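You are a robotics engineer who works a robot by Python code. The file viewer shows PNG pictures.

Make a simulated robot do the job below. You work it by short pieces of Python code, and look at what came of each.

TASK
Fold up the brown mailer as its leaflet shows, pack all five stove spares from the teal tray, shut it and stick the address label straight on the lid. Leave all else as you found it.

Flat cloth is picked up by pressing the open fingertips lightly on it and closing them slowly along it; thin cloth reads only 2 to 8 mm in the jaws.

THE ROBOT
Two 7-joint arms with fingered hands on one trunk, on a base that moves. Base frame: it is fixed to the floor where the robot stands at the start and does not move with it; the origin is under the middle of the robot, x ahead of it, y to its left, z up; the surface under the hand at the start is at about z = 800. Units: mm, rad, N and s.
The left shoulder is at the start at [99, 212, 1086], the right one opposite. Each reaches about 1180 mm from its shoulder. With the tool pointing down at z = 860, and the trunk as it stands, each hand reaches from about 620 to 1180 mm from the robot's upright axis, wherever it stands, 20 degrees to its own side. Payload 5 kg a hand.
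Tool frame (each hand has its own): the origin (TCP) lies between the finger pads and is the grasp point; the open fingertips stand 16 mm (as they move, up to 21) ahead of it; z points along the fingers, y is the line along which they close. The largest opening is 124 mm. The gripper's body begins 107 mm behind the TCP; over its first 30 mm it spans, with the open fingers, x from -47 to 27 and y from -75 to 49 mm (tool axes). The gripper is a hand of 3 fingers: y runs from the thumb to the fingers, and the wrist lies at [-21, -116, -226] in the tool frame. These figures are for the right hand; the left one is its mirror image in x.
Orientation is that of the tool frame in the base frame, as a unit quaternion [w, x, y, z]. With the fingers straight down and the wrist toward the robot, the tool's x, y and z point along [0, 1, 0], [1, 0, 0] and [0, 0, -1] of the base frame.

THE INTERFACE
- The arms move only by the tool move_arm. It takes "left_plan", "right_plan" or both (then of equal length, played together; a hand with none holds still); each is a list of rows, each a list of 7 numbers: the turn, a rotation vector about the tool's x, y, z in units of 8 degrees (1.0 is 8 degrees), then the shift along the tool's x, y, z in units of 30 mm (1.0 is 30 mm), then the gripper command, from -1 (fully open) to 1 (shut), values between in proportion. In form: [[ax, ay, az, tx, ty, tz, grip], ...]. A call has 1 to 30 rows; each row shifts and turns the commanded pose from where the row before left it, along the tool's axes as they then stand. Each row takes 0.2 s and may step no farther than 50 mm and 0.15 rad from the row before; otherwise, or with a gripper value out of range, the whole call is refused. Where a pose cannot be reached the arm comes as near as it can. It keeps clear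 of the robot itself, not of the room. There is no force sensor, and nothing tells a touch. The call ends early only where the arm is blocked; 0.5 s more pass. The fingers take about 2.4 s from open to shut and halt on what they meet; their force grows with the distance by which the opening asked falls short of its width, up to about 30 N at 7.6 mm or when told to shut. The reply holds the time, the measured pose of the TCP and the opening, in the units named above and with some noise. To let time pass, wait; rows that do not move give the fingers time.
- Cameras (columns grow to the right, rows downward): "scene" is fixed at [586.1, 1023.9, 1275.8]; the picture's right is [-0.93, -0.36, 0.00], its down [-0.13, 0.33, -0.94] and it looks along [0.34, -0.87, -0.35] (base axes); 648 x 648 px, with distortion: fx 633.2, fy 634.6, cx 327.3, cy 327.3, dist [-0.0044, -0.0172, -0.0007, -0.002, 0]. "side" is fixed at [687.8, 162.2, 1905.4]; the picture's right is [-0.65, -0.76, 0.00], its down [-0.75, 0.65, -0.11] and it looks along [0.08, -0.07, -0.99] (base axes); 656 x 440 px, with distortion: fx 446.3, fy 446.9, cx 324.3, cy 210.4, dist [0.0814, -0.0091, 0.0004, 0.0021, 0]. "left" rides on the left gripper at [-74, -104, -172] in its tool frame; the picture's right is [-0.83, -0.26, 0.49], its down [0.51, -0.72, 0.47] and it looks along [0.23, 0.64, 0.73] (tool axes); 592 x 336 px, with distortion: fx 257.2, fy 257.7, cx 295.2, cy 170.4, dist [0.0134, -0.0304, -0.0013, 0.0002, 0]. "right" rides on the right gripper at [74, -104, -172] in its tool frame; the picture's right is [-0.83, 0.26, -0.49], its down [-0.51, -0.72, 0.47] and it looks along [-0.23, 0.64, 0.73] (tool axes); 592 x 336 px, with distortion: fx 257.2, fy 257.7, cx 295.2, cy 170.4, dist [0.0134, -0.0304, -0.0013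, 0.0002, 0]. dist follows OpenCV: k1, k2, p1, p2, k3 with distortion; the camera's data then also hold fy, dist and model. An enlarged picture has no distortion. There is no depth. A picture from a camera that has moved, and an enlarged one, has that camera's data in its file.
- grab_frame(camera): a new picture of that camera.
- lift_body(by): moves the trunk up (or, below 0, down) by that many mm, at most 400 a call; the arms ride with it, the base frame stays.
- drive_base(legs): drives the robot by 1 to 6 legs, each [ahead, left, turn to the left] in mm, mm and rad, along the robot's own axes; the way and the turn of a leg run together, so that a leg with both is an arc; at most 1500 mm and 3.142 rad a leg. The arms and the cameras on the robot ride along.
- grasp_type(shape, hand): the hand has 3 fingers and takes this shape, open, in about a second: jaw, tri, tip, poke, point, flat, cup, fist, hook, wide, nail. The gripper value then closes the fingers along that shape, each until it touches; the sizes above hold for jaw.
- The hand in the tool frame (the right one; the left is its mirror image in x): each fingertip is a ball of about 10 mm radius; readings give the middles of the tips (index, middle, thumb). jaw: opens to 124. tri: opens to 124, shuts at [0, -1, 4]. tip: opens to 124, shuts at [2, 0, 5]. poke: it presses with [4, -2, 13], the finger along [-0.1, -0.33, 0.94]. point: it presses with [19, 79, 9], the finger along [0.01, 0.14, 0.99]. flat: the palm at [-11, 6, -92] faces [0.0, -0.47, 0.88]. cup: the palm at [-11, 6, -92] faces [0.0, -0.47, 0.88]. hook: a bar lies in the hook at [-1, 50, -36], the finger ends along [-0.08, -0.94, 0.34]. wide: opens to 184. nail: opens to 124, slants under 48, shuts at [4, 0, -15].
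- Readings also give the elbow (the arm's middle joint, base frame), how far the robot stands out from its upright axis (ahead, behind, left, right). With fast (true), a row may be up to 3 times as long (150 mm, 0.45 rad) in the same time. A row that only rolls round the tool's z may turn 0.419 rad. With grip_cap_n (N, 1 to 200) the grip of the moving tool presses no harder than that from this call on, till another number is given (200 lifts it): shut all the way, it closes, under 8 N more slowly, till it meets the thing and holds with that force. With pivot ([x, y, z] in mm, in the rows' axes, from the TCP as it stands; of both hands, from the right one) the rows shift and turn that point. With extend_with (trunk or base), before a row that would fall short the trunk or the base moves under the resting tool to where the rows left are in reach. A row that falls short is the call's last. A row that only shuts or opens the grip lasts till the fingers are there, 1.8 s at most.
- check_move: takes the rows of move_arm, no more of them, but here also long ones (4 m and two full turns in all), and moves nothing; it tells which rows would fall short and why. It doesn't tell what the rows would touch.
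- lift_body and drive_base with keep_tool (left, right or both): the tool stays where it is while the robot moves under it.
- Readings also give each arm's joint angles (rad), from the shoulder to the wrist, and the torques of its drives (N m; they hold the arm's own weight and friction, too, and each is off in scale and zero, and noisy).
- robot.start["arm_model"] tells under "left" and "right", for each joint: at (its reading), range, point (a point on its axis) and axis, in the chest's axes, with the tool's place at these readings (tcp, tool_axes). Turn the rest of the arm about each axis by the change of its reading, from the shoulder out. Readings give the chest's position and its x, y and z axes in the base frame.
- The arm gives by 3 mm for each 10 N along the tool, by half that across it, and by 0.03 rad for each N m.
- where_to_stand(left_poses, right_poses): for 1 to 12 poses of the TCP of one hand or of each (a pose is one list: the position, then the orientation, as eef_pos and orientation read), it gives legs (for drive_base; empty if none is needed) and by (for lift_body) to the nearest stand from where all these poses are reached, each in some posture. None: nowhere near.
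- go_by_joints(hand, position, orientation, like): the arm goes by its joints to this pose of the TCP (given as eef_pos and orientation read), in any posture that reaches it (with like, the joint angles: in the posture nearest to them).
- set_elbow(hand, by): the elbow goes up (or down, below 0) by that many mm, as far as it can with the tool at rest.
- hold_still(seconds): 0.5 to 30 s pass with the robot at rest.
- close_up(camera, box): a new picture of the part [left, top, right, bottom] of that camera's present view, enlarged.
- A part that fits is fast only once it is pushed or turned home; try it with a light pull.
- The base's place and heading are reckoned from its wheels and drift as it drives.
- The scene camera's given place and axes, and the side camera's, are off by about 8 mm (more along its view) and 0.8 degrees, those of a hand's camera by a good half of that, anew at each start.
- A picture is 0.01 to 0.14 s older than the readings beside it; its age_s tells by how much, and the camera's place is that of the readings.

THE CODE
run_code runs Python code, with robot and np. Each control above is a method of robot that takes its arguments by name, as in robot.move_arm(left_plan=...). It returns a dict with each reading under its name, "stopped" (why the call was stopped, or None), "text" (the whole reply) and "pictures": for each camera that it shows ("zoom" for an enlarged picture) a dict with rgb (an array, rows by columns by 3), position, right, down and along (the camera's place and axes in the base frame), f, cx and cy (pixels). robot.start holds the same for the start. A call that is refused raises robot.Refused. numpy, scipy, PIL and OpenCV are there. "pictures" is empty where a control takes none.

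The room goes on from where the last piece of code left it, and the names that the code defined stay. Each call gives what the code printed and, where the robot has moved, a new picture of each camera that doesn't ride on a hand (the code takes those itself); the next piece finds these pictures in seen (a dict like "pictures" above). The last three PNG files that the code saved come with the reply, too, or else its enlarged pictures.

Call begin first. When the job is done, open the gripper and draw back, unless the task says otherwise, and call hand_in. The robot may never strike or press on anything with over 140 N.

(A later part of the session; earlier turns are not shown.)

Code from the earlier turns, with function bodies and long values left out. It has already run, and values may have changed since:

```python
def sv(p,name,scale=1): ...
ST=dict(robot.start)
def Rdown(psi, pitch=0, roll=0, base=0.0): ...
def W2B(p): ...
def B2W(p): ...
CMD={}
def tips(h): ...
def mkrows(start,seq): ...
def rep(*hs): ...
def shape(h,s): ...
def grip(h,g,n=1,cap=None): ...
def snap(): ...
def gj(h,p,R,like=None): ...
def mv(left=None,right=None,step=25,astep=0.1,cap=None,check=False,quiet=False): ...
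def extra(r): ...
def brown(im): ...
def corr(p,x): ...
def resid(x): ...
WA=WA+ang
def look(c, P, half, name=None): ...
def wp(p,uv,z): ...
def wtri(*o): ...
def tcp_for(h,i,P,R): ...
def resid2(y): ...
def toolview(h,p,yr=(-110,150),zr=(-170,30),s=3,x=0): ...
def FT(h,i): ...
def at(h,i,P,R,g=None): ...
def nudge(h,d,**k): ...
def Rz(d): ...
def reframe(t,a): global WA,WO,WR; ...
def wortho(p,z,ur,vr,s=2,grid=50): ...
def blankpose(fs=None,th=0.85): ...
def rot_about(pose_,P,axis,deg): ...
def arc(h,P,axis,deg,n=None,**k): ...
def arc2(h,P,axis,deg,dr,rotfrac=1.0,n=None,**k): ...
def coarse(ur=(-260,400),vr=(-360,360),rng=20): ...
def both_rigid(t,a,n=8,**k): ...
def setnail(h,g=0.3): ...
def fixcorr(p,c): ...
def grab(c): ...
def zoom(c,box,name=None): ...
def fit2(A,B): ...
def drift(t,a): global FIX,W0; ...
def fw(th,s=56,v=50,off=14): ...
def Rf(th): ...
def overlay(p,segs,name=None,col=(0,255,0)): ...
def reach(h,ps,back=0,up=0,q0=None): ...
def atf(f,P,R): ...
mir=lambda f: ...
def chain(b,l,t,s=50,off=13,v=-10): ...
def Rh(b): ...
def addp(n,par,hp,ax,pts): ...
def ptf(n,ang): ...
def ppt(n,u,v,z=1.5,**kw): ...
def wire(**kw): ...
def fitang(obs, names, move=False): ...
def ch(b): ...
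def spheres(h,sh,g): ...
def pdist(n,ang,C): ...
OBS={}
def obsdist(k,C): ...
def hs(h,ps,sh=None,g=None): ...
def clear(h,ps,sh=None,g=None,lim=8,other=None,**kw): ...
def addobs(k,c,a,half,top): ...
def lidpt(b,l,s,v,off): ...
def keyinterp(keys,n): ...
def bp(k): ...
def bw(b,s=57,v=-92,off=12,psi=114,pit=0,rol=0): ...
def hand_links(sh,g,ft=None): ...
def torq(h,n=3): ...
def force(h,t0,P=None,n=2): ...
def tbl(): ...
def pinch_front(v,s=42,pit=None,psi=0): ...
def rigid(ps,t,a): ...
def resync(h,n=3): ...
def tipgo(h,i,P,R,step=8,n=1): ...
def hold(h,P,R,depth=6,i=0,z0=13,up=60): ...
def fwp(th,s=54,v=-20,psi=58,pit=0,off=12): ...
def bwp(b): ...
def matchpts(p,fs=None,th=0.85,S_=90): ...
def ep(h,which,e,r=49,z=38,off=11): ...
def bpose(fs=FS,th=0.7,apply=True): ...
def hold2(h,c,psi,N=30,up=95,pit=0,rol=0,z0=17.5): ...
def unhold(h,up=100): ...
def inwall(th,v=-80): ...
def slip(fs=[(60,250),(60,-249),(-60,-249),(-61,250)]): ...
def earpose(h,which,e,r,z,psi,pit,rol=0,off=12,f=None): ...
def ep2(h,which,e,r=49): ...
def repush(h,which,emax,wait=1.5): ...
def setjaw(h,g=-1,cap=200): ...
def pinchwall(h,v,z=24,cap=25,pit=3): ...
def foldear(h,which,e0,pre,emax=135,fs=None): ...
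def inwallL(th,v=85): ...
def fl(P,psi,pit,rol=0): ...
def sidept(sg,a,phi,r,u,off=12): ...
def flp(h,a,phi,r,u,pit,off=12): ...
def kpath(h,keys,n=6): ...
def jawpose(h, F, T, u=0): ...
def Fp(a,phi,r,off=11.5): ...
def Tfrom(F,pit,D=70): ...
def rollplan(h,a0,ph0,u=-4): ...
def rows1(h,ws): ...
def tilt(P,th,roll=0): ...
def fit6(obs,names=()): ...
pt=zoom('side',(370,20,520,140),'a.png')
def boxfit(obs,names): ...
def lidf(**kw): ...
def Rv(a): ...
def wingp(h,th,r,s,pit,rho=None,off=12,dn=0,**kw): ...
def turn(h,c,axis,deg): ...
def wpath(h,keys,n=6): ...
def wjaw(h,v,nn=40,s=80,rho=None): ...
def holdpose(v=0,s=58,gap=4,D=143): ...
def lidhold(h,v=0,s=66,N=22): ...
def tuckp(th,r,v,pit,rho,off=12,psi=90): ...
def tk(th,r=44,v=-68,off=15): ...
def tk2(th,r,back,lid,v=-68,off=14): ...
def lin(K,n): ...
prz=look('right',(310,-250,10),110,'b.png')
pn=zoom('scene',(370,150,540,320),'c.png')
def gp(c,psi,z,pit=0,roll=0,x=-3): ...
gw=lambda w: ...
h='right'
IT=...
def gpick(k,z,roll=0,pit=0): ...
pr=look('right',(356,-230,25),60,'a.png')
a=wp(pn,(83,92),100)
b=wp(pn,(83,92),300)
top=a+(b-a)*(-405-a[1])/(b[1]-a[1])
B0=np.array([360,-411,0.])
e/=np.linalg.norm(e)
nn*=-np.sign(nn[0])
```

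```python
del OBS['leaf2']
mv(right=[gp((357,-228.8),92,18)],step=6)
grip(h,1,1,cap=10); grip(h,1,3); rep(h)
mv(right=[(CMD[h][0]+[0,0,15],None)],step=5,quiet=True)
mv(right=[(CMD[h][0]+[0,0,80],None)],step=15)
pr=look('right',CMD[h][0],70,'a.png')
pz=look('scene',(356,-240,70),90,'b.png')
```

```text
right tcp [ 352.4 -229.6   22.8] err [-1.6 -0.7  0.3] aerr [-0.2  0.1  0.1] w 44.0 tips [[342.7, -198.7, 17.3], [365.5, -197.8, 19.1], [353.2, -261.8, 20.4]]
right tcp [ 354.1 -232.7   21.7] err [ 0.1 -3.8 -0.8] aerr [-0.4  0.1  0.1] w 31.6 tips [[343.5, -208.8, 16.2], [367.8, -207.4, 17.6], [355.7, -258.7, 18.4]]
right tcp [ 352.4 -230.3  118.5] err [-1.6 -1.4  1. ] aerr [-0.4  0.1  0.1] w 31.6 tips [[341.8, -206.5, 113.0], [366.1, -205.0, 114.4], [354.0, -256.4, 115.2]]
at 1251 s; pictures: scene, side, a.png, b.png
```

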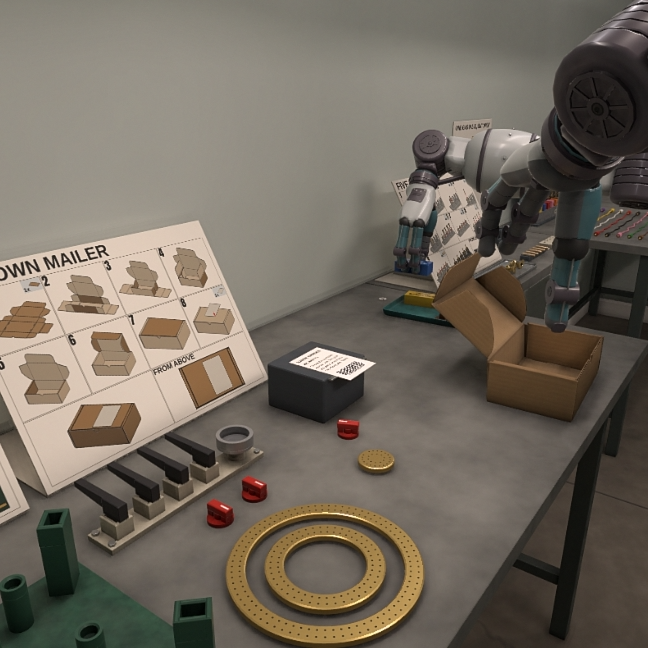

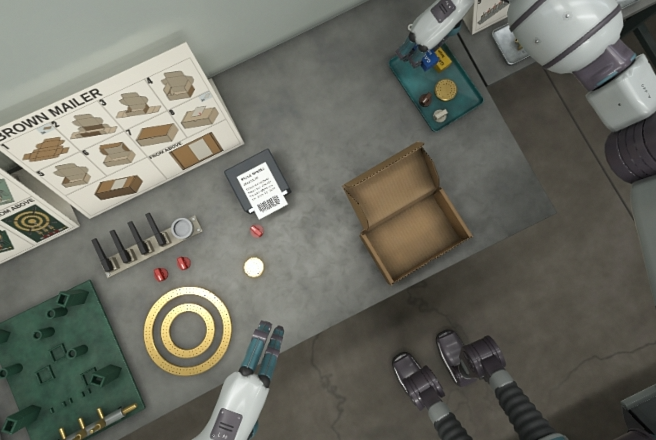

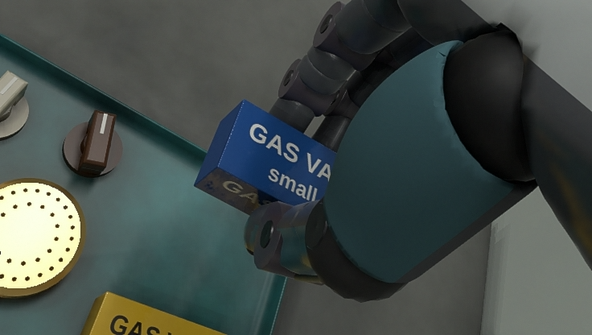

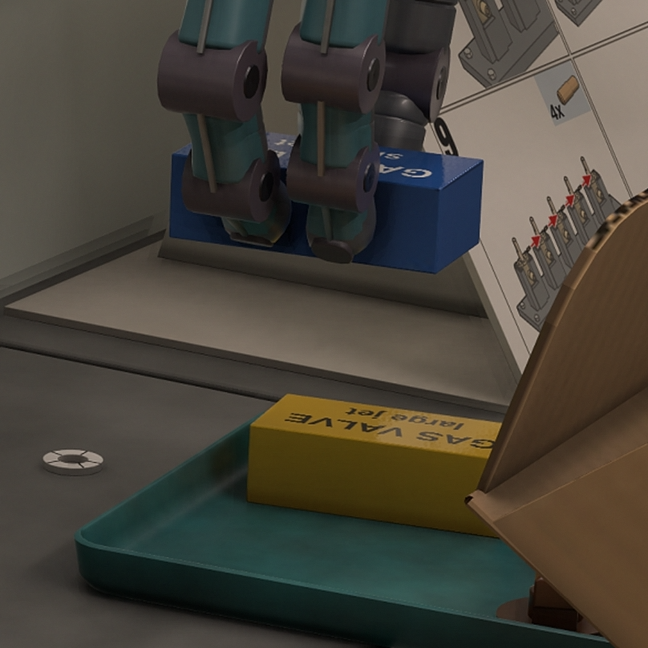

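```python
path=[gp((200,-250),90,112),gp((10,-240),90,112),gp((10,-100),90,112),gp((10,16),90,112)]
for p in path+[gp((10,16),90,60),gp((10,16),90,18)]: print(clear(h,p,g=0.33,lim=15))
print(reach(h,path+[gp((10,16),90,18)])[0])
mv(right=path,step=20)
resync(h,2)
mv(right=[gp((10,16),90,60)],step=12)
ps=look('side',(20,0,40),130); overlay(ps,wire(),'a.png')
pr=grab('right'); overlay(pr,wire(),'b.png')
```

```text
I3-floor:5 M3-floor:5 T3-floor:5 I3-table:8 M1-eBL:8 M2-eBL:8 M3-table:8 T3-table:8 M1-iL:11
['0.60', '0.47', '0.39', '0.39', '0.43']
right tcp [  7.6  13.1 116.1] err [ 0.6 -2.9 -0.4] aerr [-0.4  0.1  0. ] w 31.5 tips [[-0.2, 37.3, 111.1], [23.8, 37.3, 111.8], [6.4, -13.2, 113.3]]
right tcp [ 5.2 16.8 64.1] err [-1.8  0.8 -0.4] aerr [ 0.  -0.3  0.2] w 30.9 tips [[-3.1, 40.0, 58.4], [21.3, 41.1, 60.1], [5.1, -9.3, 61.3]]
at 1263 s; pictures: scene, side, a.png, b.png
```

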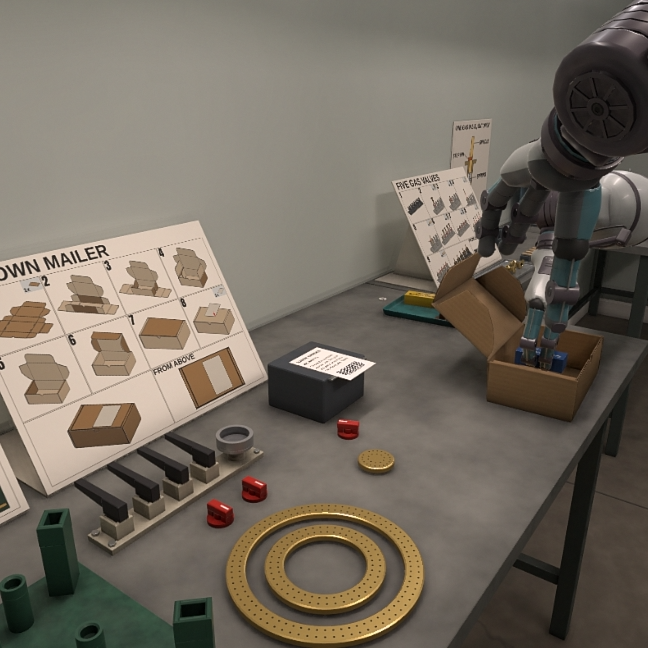

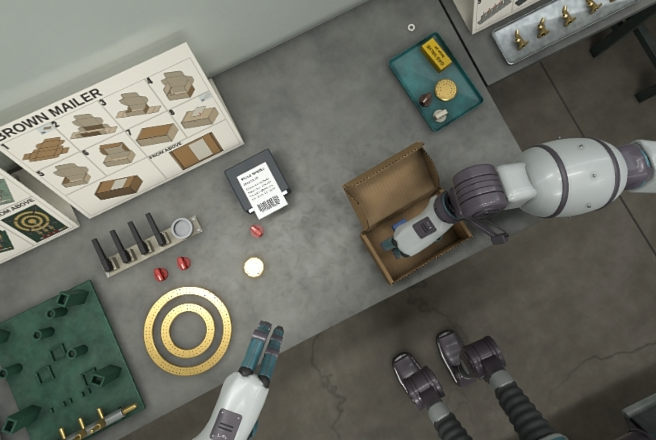

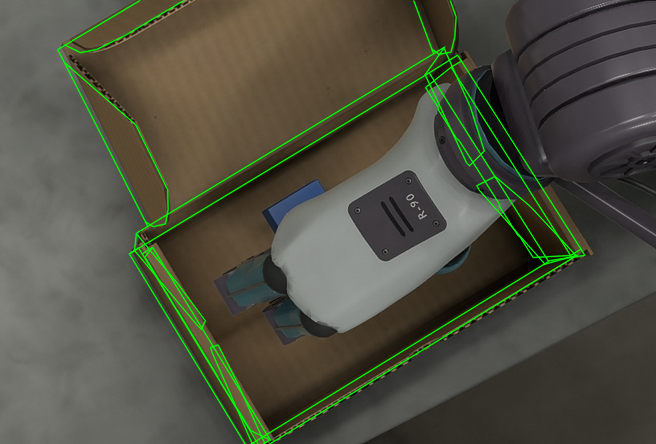

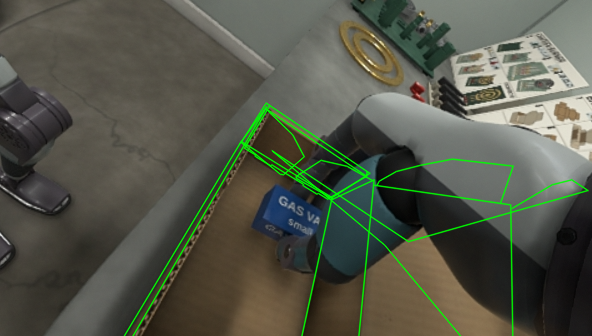

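```python
mv(right=[gp((12,14),90,24)],step=10,quiet=True); mv(right=[gp((12,14),90,16.5)],step=3)
grip(h,gw(42),2); rep(h)
mv(right=[gp((12,14),90,110)],step=12,quiet=True)
grip(h,-1,1,cap=200); print(ST['right_fingertips'])
R=Rdown(90,35)
PP=[at(h,2,(12,-24,110),R),at(h,2,(12,-24,17),R),at(h,2,(12,29,17),R)]
for p in PP: print(clear(h,p,lim=15))
print(reach(h,PP)[0])
mv(right=[PP[0]],quiet=True)
ps=look('side',(20,0,40),130); overlay(ps,wire(),'a.png')
pr=grab('right'); sv(pr,'b.png')
```

```text
right tcp [ 8.1 13.9 21.8] err [-0.9 -0.1  0.8] aerr [ 0.  -0.3  0.2] w 30.7 tips [[-0.2, 37.1, 16.1], [24.2, 38.2, 17.8], [9.2, -11.6, 18.6]]
right tcp [ 8.  13.9 21.5] err [-1.  -0.1  0.5] aerr [ 0.  -0.3  0.2] w 41.7 tips [[0.5, 45.3, 16.5], [23.1, 44.8, 17.5], [9.7, -17.9, 17.2]]
[[9.4, 70.7, 4.4], [-15.9, 71.7, 5.3], [-0.5, -73.1, 1.8]]

T3-floor:3 T3-table:6
T3-floor:3 T3-table:6 wrist-wR:14
['0.42', '0.49', '0.49']
at 1278 s; pictures: scene, side, a.png, b.png
```

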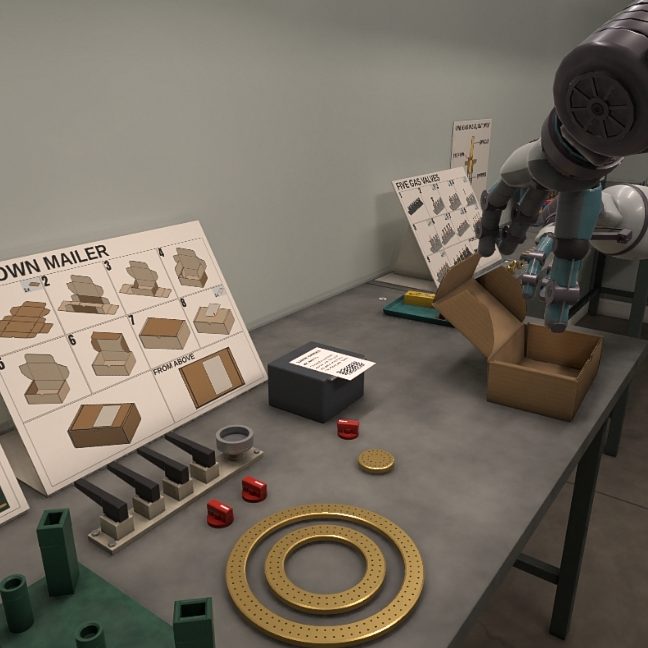

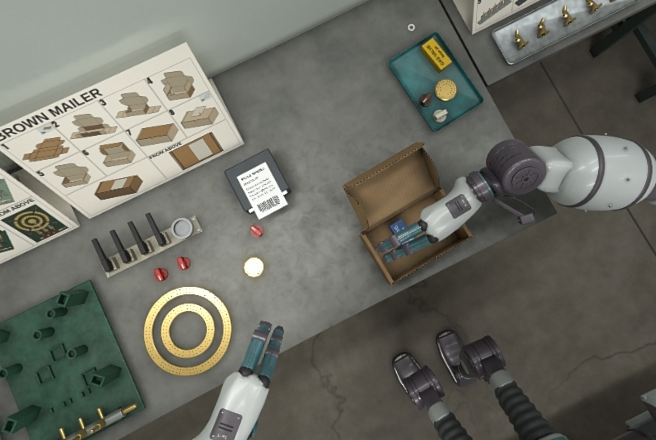

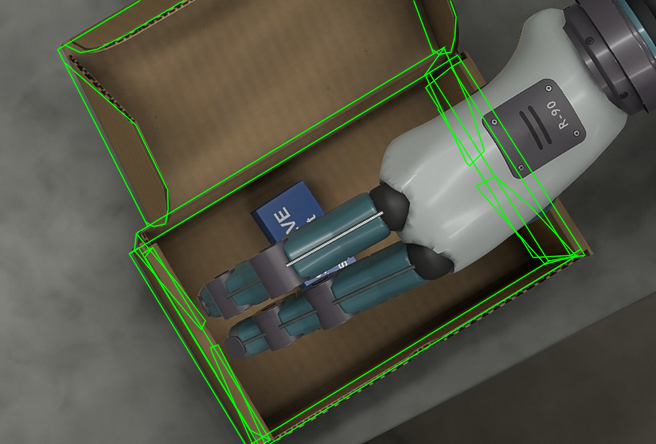

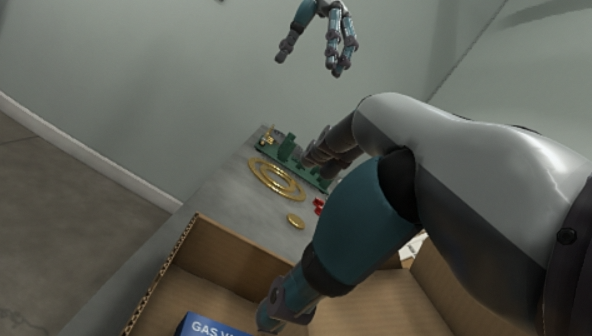

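```python
a=wp(ps,(257,210),27); b=wp(ps,(303,181),27); print(a,b)
uc=(a[0]+b[0])/2-38+1.5
R=Rdown(82,35)
PP=[at(h,2,(uc,-24,100),R),at(h,2,(uc,-24,17),R),at(h,2,(uc,27,17),R)]
for p in PP: print(clear(h,p,lim=25))
mv(right=PP[:2],step=12,quiet=True); mv(right=[PP[2]],step=5)
mv(right=[at(h,2,(uc,15,17),R),at(h,2,(uc,10,110),R)],step=12,quiet=True)
mv(right=[gp((0,-240),90,130)],quiet=True)
ps=look('side',(20,0,40),130); overlay(ps,wire(),'a.png')
```

```text
[49.7 31.3 27. ] [50.3 -1.2 27. ]

T3-floor:3 T3-table:6 M3-wL:15 M2-wL:16 I3-pL:17 M3-pL:18 I3-iL:19 M3-iL:19 I3-sL:20
T3-floor:3 T3-table:6
right tcp [19.  86.  61.3] err [-2.2  0.6  0.9] aerr [ 0.  -0.4  0.4] w 115.7 tips [[17.5, 147.1, 98.3], [42.7, 145.0, 98.3], [10.5, 28.3, 18.4]]
at 1291 s; pictures: scene, side, a.png
```

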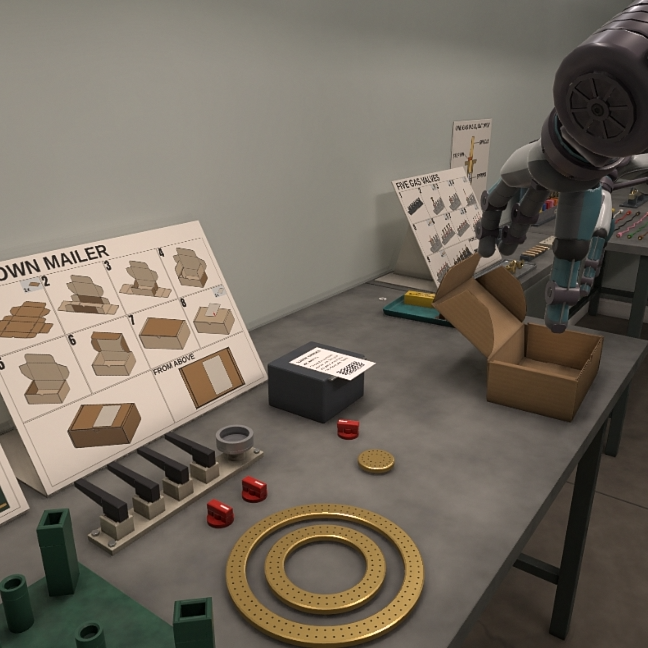

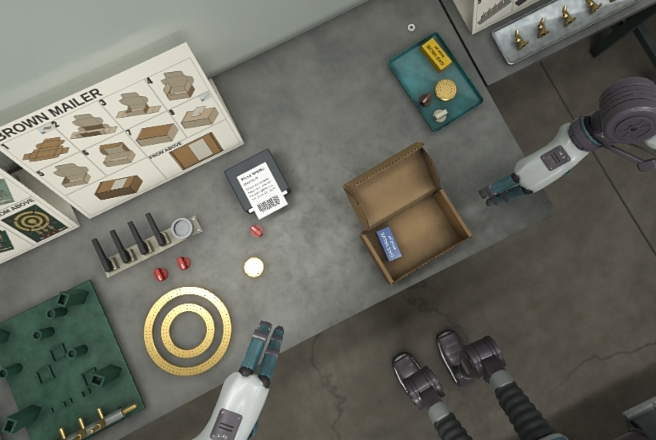

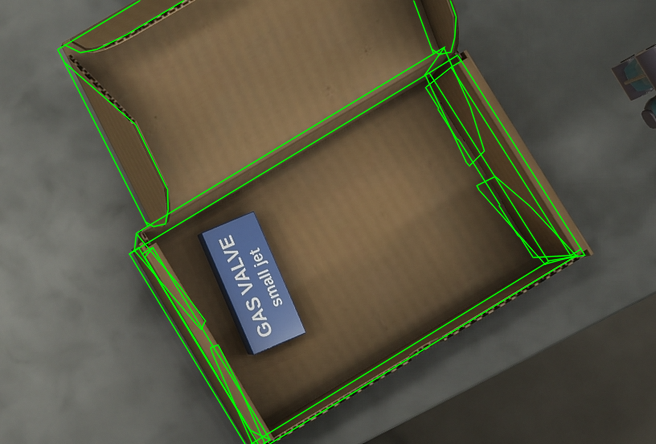

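```python
for uv in((201,234),(255,212),(253,354),(305,332)): print(wp(ps,uv,27))
print('inner top of left wall',wp(ps,(156,243),70),wp(ps,(266,425),70),'right',wp(ps,(455,57),70),wp(ps,(573,250),70))
grip(h,gw(43),2,cap=200)
mv(right=[gp((200,-270),90,120),gpick('yel',110,-4)]); resync(h,2)
mv(right=[gpick('yel',46,-4)],step=12)
pr=look('right',(356,-290,25),60,'a.png')
pz=look('scene',(356,-280,40),70,'b.png')
```

```text
[54.7 67.3 27. ]
[49.3 33.  27. ]
[-21.1  78.2  27. ]
[-25.9  45.1  27. ]
inner top of left wall [63.8 97.5 70. ] [-55.2  98.   70. ] right [  66.4 -105.7   70. ] [ -61.5 -103.4   70. ]
right tcp [ 353.5 -288.2  115.6] err [-1.2  2.2  1.3] aerr [ 0.1 -0.1  0.3] w 44.9 tips [[343.2, -257.0, 110.1], [367.4, -256.0, 111.5], [355.7, -322.0, 112.7]]
right tcp [ 355.6 -292.3   49.5] err [ 0.9 -1.8 -0.8] aerr [-0.2 -0.3 -0.2] w 44.9 tips [[345.6, -261.0, 43.8], [369.9, -260.2, 45.3], [357.5, -326.1, 46.8]]
at 1302 s; pictures: scene, side, a.png, b.png
```

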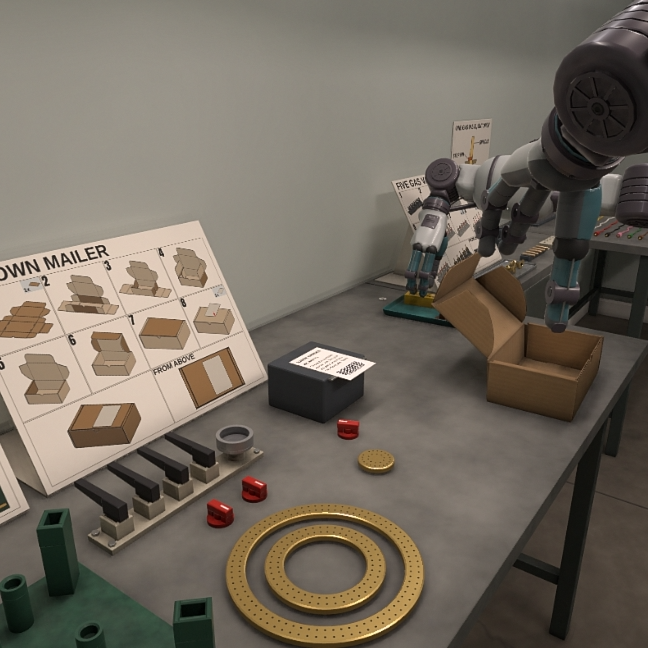

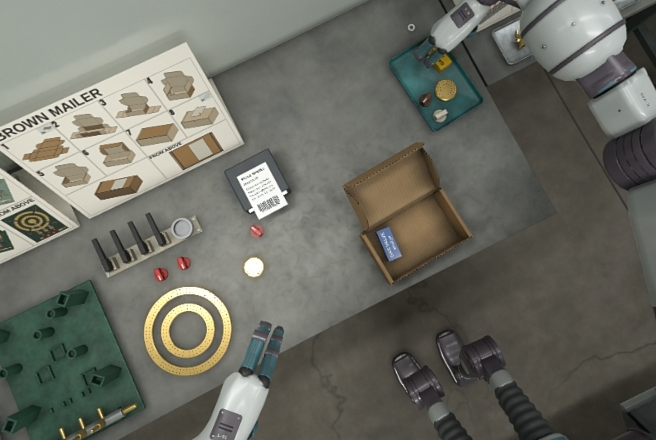

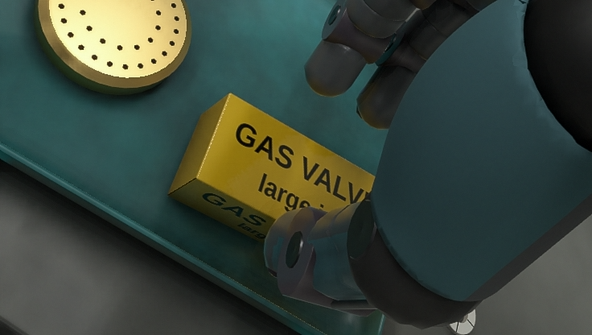

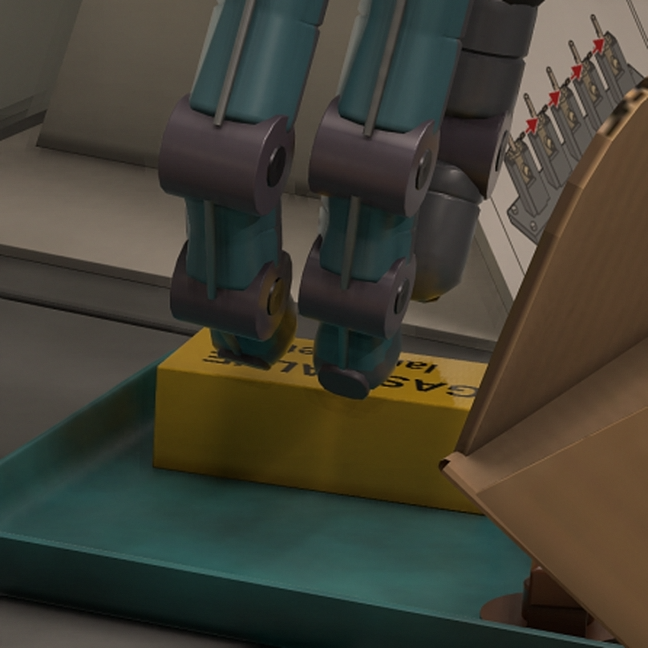

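```python
print(wp(pr,(231,93),27),wp(pr,(194,178),27),wp(pr,(372,170),27),'rim',wp(pr,(150,228),15),wp(pr,(290,315),15))
mv(right=[gp((359,-285.5),94,46,0,-4)],step=4)
mv(right=[gp((359,-285.5),94,19,0,-4)],step=5)
mv(right=[gp((359,-288),94,18,0,-4)],step=5,quiet=True)
grip(h,1,1,cap=10); grip(h,1,3); rep(h)
mv(right=[(CMD[h][0]+[0,0,15],None)],step=5,quiet=True)
mv(right=[(CMD[h][0]+[0,0,80],None)],step=15)
pr=look('right',CMD[h][0],70,'a.png')
pz=look('scene',(356,-280,70),90,'b.png')
```

```text
[ 320.6 -281.7   27. ] [ 323.2 -315.7   27. ] [ 384.1 -273.3   27. ] rim [ 321.3 -332.    15. ] [ 377.9 -332.1   15. ]
right tcp [ 356.7 -287.    50.3] err [ 1.  -1.2  0. ] aerr [-0.2 -0.3  0.1] w 44.9 tips [[346.7, -255.7, 44.6], [371.0, -254.9, 46.1], [358.6, -320.8, 47.6]]
right tcp [ 357.  -287.9   24. ] err [ 1.3 -2.2  0.7] aerr [-0.2 -0.3 -0.1] w 44.8 tips [[347.1, -256.7, 18.3], [371.4, -255.9, 19.8], [358.8, -321.8, 21.3]]
right tcp [ 356.3 -288.9   21.4] err [ 0.6 -0.7 -0.9] aerr [-0.2 -0.3  0.1] w 31.1 tips [[346.5, -266.8, 16.0], [370.8, -263.7, 18.6], [359.1, -315.5, 18.1]]
right tcp [ 355.4 -288.9  118.7] err [-0.3 -0.6  1.4] aerr [-0.3 -0.3  0. ] w 31.0 tips [[345.6, -266.8, 113.2], [369.8, -263.7, 115.9], [358.2, -315.4, 115.5]]
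at 1312 s; pictures: scene, side, a.png, b.png
```

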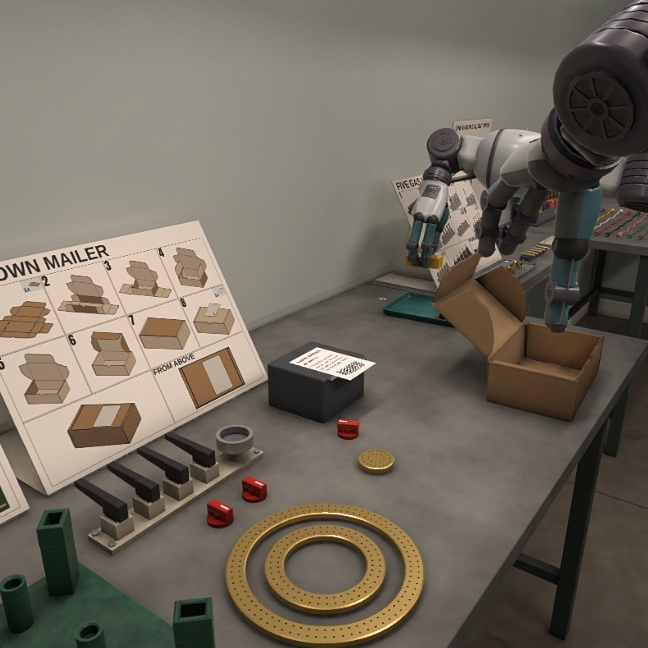

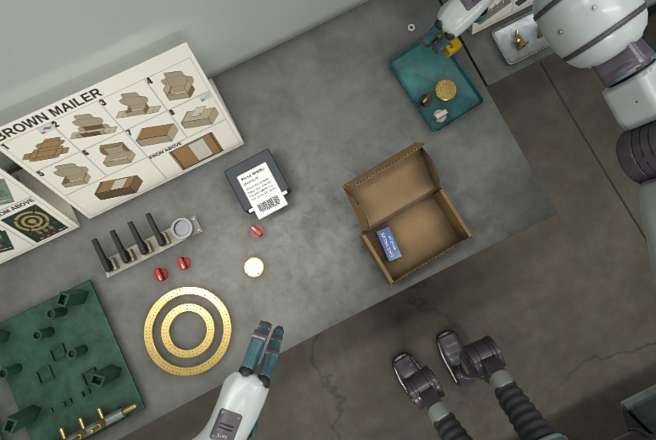

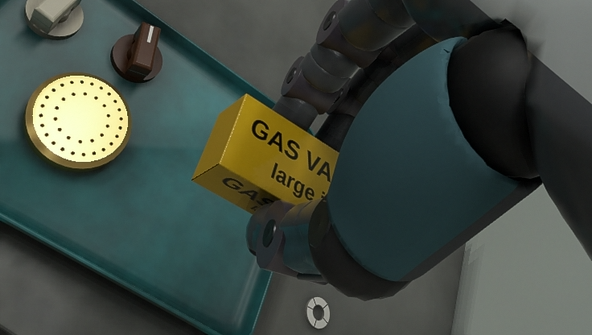

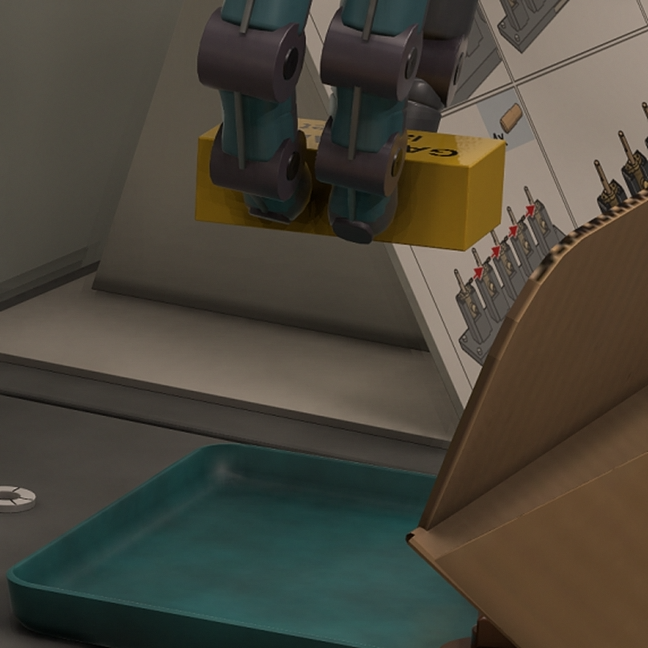

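```python
def gy(c,z): return gp(c,85,z,0,-4)
path=[gy((200,-260),112),gy((12,-240),112),gy((12,-100),112),gy((12,-16),112)]
print(clear(h,gy((12,-16),18),g=0.3,lim=20))
mv(right=path,step=20,quiet=True); resync(h,2)
mv(right=[gy((12,-16),26)],step=10); mv(right=[gy((12,-16),16.5)],step=3)
grip(h,gw(41),2); rep(h)
mv(right=[gy((12,-16),110)],step=12,quiet=True)
grip(h,-1,1,cap=200)
R=Rdown(82,35)
mv(right=[at(h,2,(5,-120,130),R)],quiet=True)
ps=look('side',(20,0,40),130); overlay(ps,wire(),'a.png')
```

```text
T3-floor:4 I3-floor:5 M3-floor:6 T3-table:7 I3-table:8 M3-table:9 I2-floor:14 M2-floor:14 I2-table:17
right tcp [  8.5 -12.7  27.7] err [-0.2  3.  -2.6] aerr [-0.   0.2 -0. ] w 27.9 tips [[2.7, 10.7, 23.8], [26.6, 10.0, 24.5], [6.7, -38.6, 23.8]]
right tcp [  8.  -13.   21.4] err [-0.8  2.7  0.6] aerr [-0.  -0.2 -0. ] w 28.0 tips [[2.2, 10.4, 17.4], [26.1, 9.7, 18.4], [6.3, -39.6, 17.0]]
right tcp [  7.9 -13.9  21. ] err [-0.8  1.8  0.2] aerr [-0.1  0.1 -0.2] w 43.7 tips [[2.0, 20.7, 15.3], [26.9, 15.3, 16.6], [5.2, -45.6, 16.9]]
at 1336 s; pictures: scene, side, a.png
```

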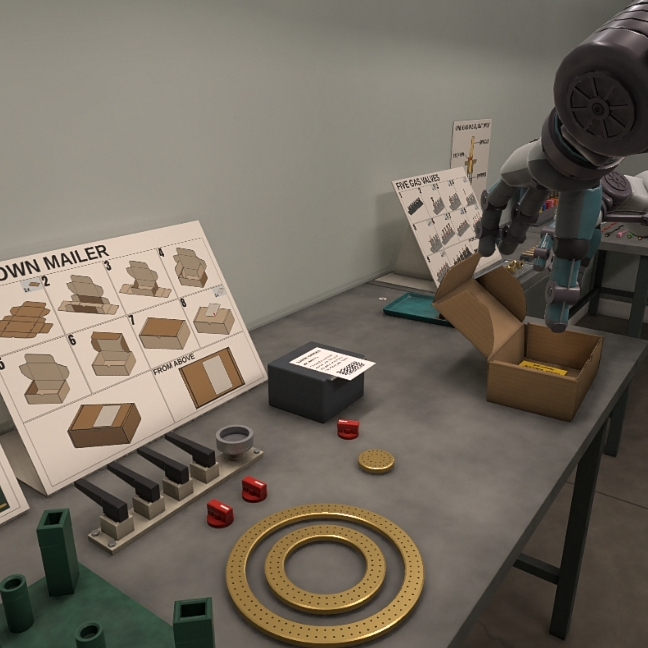

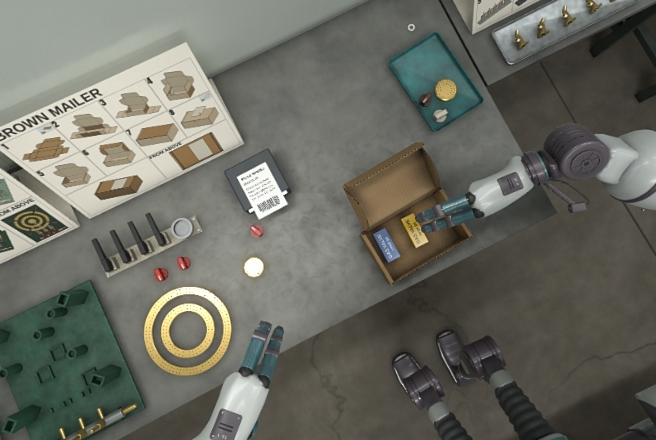

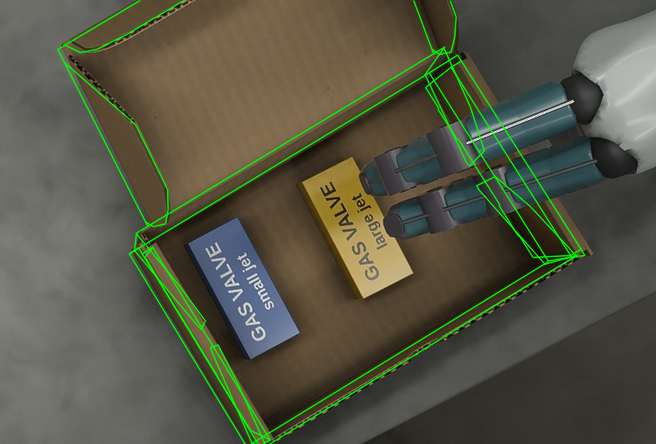

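```python
for uv in((188,245),(238,219),(249,359),(299,334),(302,183),(353,157),(364,299),(413,273)): print(wp(ps,uv,27))
cb=np.mean([wp(ps,uv,27) for uv in((188,245),(238,219),(249,359),(299,334))],0); print(cb)
R=Rdown(82,25)
c=(cb[0]+1.5,cb[1]-2)
print(clear(h,at(h,2,(*c,36),R),lim=20))
mv(right=[at(h,2,(*c,130),R),at(h,2,(*c,48),R)],step=15,quiet=True); resync(h,2); t0=torq(h,2)
z=38
for i in range(4):
    mv(right=[at(h,2,(*c,z),R)],step=3,quiet=True); F=force(h,t0,tips(h)[2]); print(z,F,tips(h)[2])
    if F[2]>2.5: break
    z-=2
mv(right=[at(h,2,(c[0],c[1]-14,z),R)],step=3)
mv(right=[at(h,2,(c[0],c[1]-14,55),R),at(h,2,(5,-20,120),R),at(h,2,(5,-130,130),Rdown(82,35))],step=12,quiet=True)
ps=look('side',(20,0,40),130); overlay(ps,wire(),'a.png')
```

```text
[53.1 77.3 27. ]
[50.9 43.8 27. ]
[-22.4  81.7  27. ]
[-25.1  48.8  27. ]
[49.6 -0.1 27. ]
[ 47.1 -34.3  27. ]
[-27.4   5.   27. ]
[-29.4 -27.9  27. ]
[14.1 62.9 27. ]
T2-eBL:19
38 [ 0.1 -1.8  2.9] [16.6 60.3 40.3]
right tcp [ 25.2 109.3  70.5] err [ 0.9 -1.7  0. ] aerr [-0.2  0.2 -0.1] w 115.6 tips [[26.2, 174.7, 96.1], [51.0, 174.3, 96.1], [15.3, 50.2, 38.6]]
at 1351 s; pictures: scene, side, a.png
```

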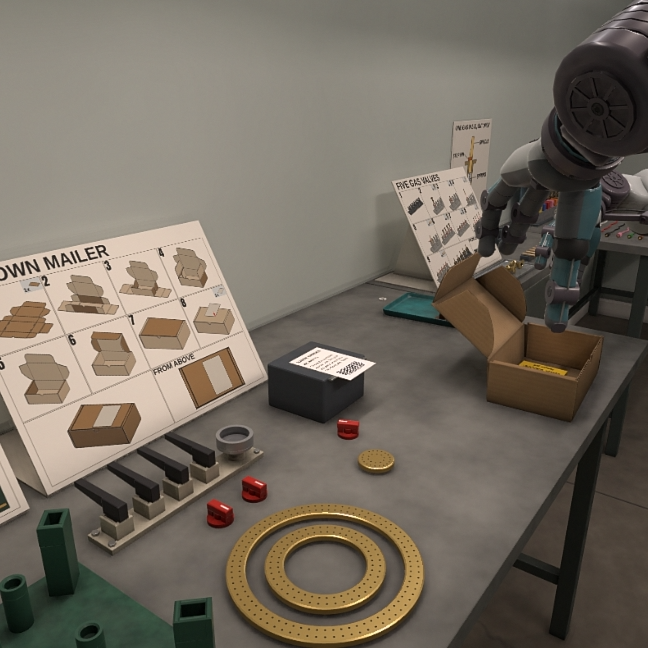

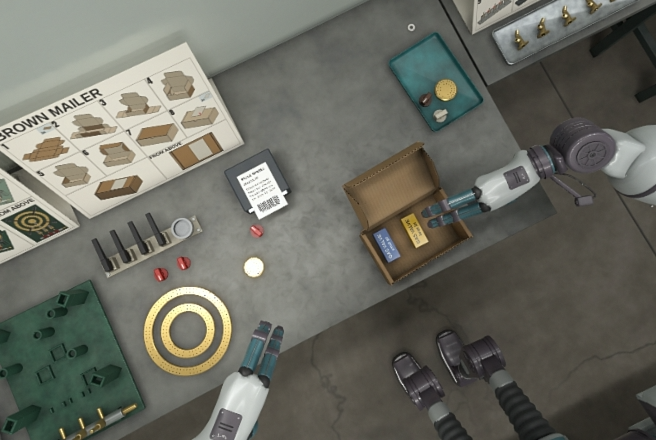

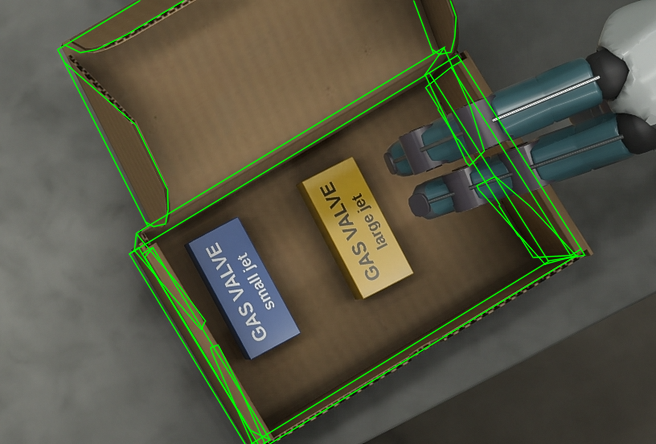

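```python
R=Rdown(84,16)
c=(17,87)
for z in(60,31): print(clear(h,at(h,2,(*c,z),R),lim=8))
print(reach(h,[at(h,2,(*c,130),R),at(h,2,(*c,31),R)])[0])
mv(right=[at(h,2,(5,-20,130),Rdown(82,25)),at(h,2,(c[0],c[1]-8,120),R),at(h,2,(c[0],c[1]-6,60),R)],step=15,quiet=True); resync(h,2); t0=torq(h,2)
mv(right=[at(h,2,(c[0],c[1]-3,44),R),at(h,2,(c[0],c[1]+1,41),R)],step=4)
mv(right=[at(h,2,(c[0],c[1]+1,31),R)],step=3); print(force(h,t0,tips(h)[2]))
ps=look('side',(20,0,40),130); overlay(ps,wire(),'a.png')
```

```text
T3-eBL:-4 T3-iL:-1 T3-pL:0 T2-pL:2 T2-iL:3 T3-sL:6 T2-sL:7
T2-eBL:-10 T2-iL:-6 T3-eBL:-6 T2-pL:-4 T3-iL:-2 T2-sL:1 T3-sL:5
['0.43', '0.47']
right tcp [ 23.  156.8  65. ] err [-0.9  0.2  1.6] aerr [-0.3 -0.  -0.3] w 116.7 tips [[22.1, 225.4, 80.0], [46.9, 225.8, 79.6], [14.7, 87.5, 43.2]]
right tcp [ 26.3 157.8  55.4] err [1.3 0.6 2.2] aerr [-0.3 -0.  -0.1] w 114.6 tips [[25.3, 226.4, 70.4], [50.1, 226.9, 70.0], [18.0, 92.0, 34.6]]
[ 0.1 -0.8  0.4]
at 1362 s; pictures: scene, side, a.png
```

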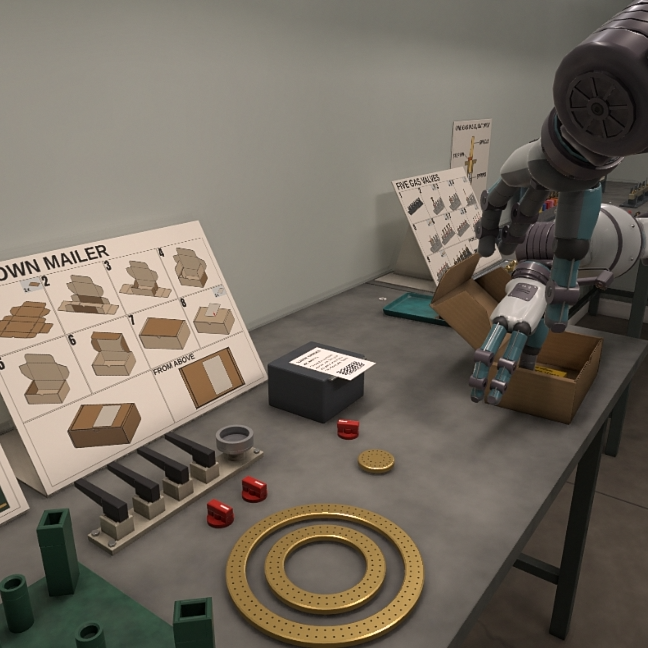

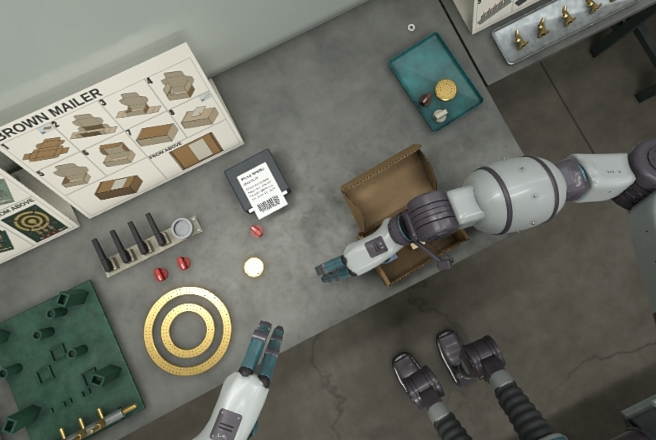

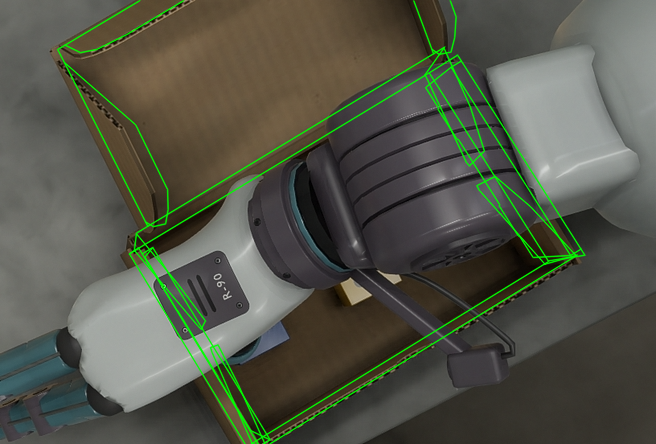

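```python
R=Rdown(84,32); ft=np.array([0,-72.5,2.2])
for v,z in((92,37),(96,31),(82,31)): print(clear(h,atf(ft,(17,v-7,z),R),lim=8))
mv(right=[atf(ft,(17,91,38),Rdown(84,24)),atf(ft,(17,93,37),R)],step=5,astep=0.05)
mv(right=[atf(ft,(17,96,36),R),atf(ft,(17,96,29),R)],step=3); print(force(h,t0,tips(h)[2]))
mv(right=[atf(ft,(17,80,29),R)],step=3)
mv(right=[atf(ft,(17,85,40),R),atf(ft,(17,75,60),R),atf(ft,(10,50,125),R),atf(ft,(5,-150,130),R)],step=12,quiet=True)
ps=look('side',(20,0,40),130); overlay(ps,wire(),'a.png')
```

```text
T2-eBL:-2 T3-eBL:-1 T2-iL:3 T3-iL:3 T2-pL:6
T2-eBL:-6 T3-eBL:-5 T2-iL:-1 T3-iL:-1 T2-pL:3 T2-sL:6 T3-sL:6

right tcp [ 25.4 153.1  79.6] err [2.1 0.2 2.3] aerr [-0.1  0.2 -0.1] w 123.2 tips [[23.8, 214.9, 113.0], [48.6, 215.3, 113.4], [18.7, 93.2, 39.9]]
right tcp [ 24.9 156.1  72.5] err [1.6 0.1 3.2] aerr [-0.2  0.3 -0.2] w 122.9 tips [[23.4, 217.9, 105.8], [48.2, 218.3, 106.2], [18.1, 96.1, 33.0]]
[2.7 1.6 0.2]
right tcp [ 23.  141.8  71.3] err [-0.3  1.8  2. ] aerr [-0.1  0.2 -0.1] w 120.5 tips [[21.4, 203.5, 104.7], [46.2, 204.0, 105.1], [16.6, 80.9, 31.7]]
at 1375 s; pictures: scene, side, a.png
```

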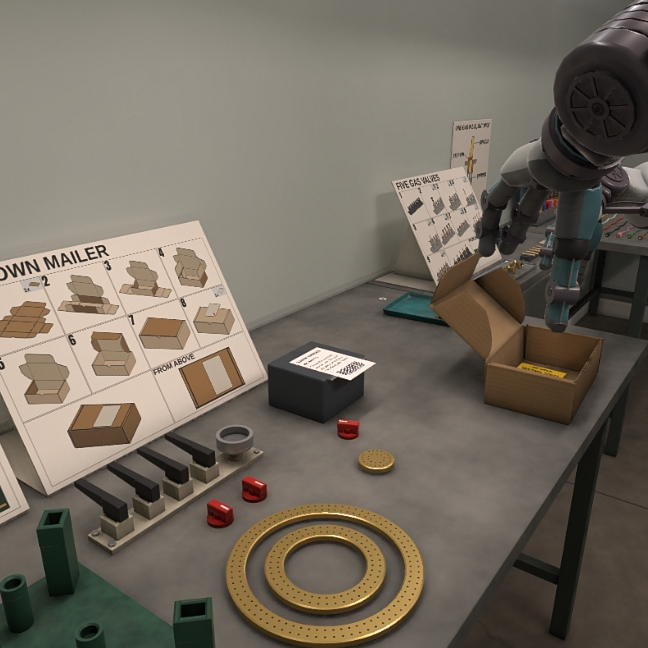

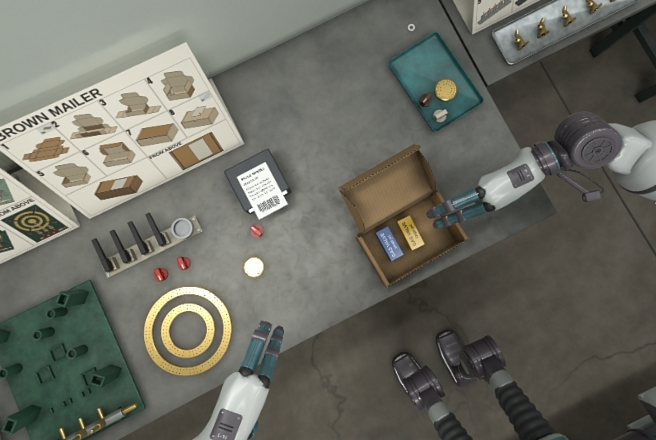

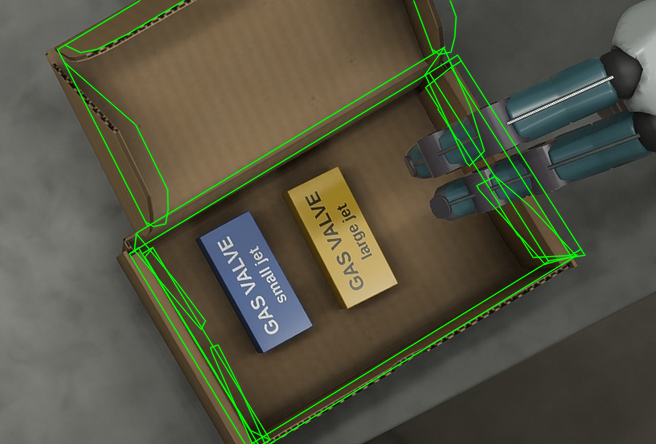

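```python
ps=look('side',(50,0,50),160,'a.png'); pc=look('scene',(40,0,70),150,'b.png')
```

```text
at 1377 s; pictures: a.png, b.png
```

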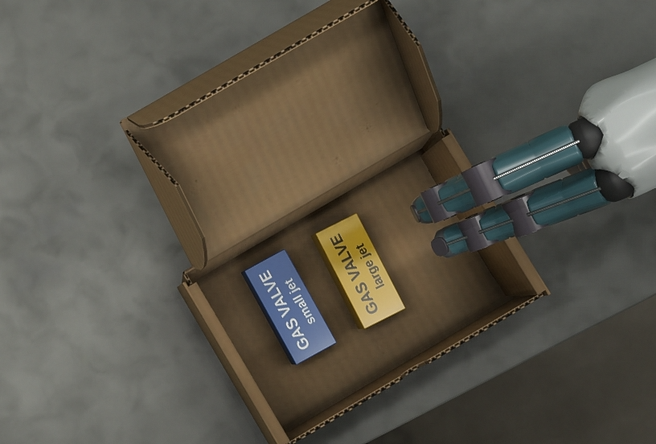

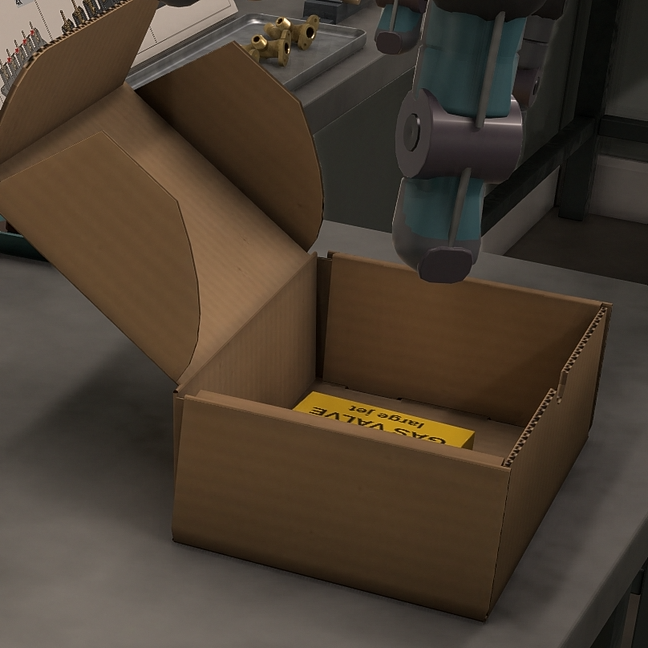

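```python
ITB={k:(W2B((*c,0)),a+np.degrees(WA)) for k,(c,a) in IT.items()}
obs=[(ps,(550,291),'sR',-67,-176),(ps,(450,130),'sR',67,-176),(ps,(178,288),'sL',67,176),(ps,(120,122),'lid',264,96.5),(ps,(179,186),'wL',236,157),(ps,(421,44),'wR',236,-157),
(pc,(172,540),'sL',67,108),(pc,(487,618),'sL',-67,108),(pc,(510,470),'sL',-67,176),(pc,(184,399),'sL',67,176),(pc,(104,131),'wL',236,157),(pc,(235,41),'wR',236,-157),(pc,(176,390),'back',134.5,96.5),(pc,(613,305),'sR',-67,-176),(pc,(330,253),'sR',67,-176)]
boxfit(obs,['lid','back','wL','wR'])
IT={k:(B2W(c)[:2],a-np.degrees(WA)) for k,(c,a) in ITB.items()}; print(IT)
overlay(ps,wire(),'a.png'); overlay(pc,wire(),'b.png')
def rect(uvs,z):
    P=np.array([wp(ps,uv,z) for uv in uvs]); c=P.mean(0); d=(P[0]+P[1]-P[2]-P[3]); print(P.round(1).tolist()); return c,np.degrees(np.arctan2(d[1],d[0]))
cb,ab=rect([(246,269),(285,250),(295,364),(336,343)],27); cy,ay=rect([(317,233),(357,213),(363,329),(405,308)],27); print(cb,ab,cy,ay)
addobs('blue',cb,ab,(38,17),27); addobs('yel',cy,ay,(38,17),27)
def mincl(h,p,g,skip=('floor','table','eBR','eFR','eBL','eFL')):
    s=clear(h,p,'jaw',g,lim=12); L=[(int(x.split(':')[1]),x) for x in s.split() if x.split('-')[1].split(':')[0] not in skip]; return min(L) if L else (12,'')
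res=[]
for psi in(0,20,45,70,90,120,135):
  for pit in(-10,0,10):
    for u in(-30,-15,0,15,30,42):
      for v in(-46,-55,-62):
        m=mincl(h,gp((u,v),psi,20,pit),0.63)
        if m[0]>=2: res.append((u,v,psi,pit,m))
for r_ in sorted(res): print(r_)
```

```text
{'lid': np.float64(-46.3), 'back': np.float64(82.8), 'wL': np.float64(97.6), 'wR': np.float64(94.6)} [-0.5  9.  -0.8] res 6.2
{'blue': (array([ 360.4, -233.8]), np.float64(93.43298796959488)), 'yel': (array([ 362.8, -294. ]), np.float64(95.13298796959488)), 'cap': (array([ 276.6, -280. ]), np.float64(90.83298796959488)), 'white': (array([ 228.4, -232.7]), np.float64(-0.16701203040510926)), 'brown': (array([ 280.8, -223. ]), np.float64(22.83298796959489))}
[[53.7, 59.2, 27.0], [51.3, 27.4, 27.0], [-23.4, 63.8, 27.0], [-25.4, 30.2, 27.0]]
[[50.2, 0.7, 27.0], [48.0, -32.3, 27.0], [-26.6, 8.0, 27.0], [-28.9, -26.4, 27.0]]
[14.  45.2 27. ] -2.808490929345417 [ 10.7 -12.5  27. ] -4.94098072528596
(-15, -62, 0, -10, (7, 'I2-yel:7'))
(0, -62, 0, 0, (7, 'I2-yel:7'))
at 1377 s; pictures: a.png, b.png
```

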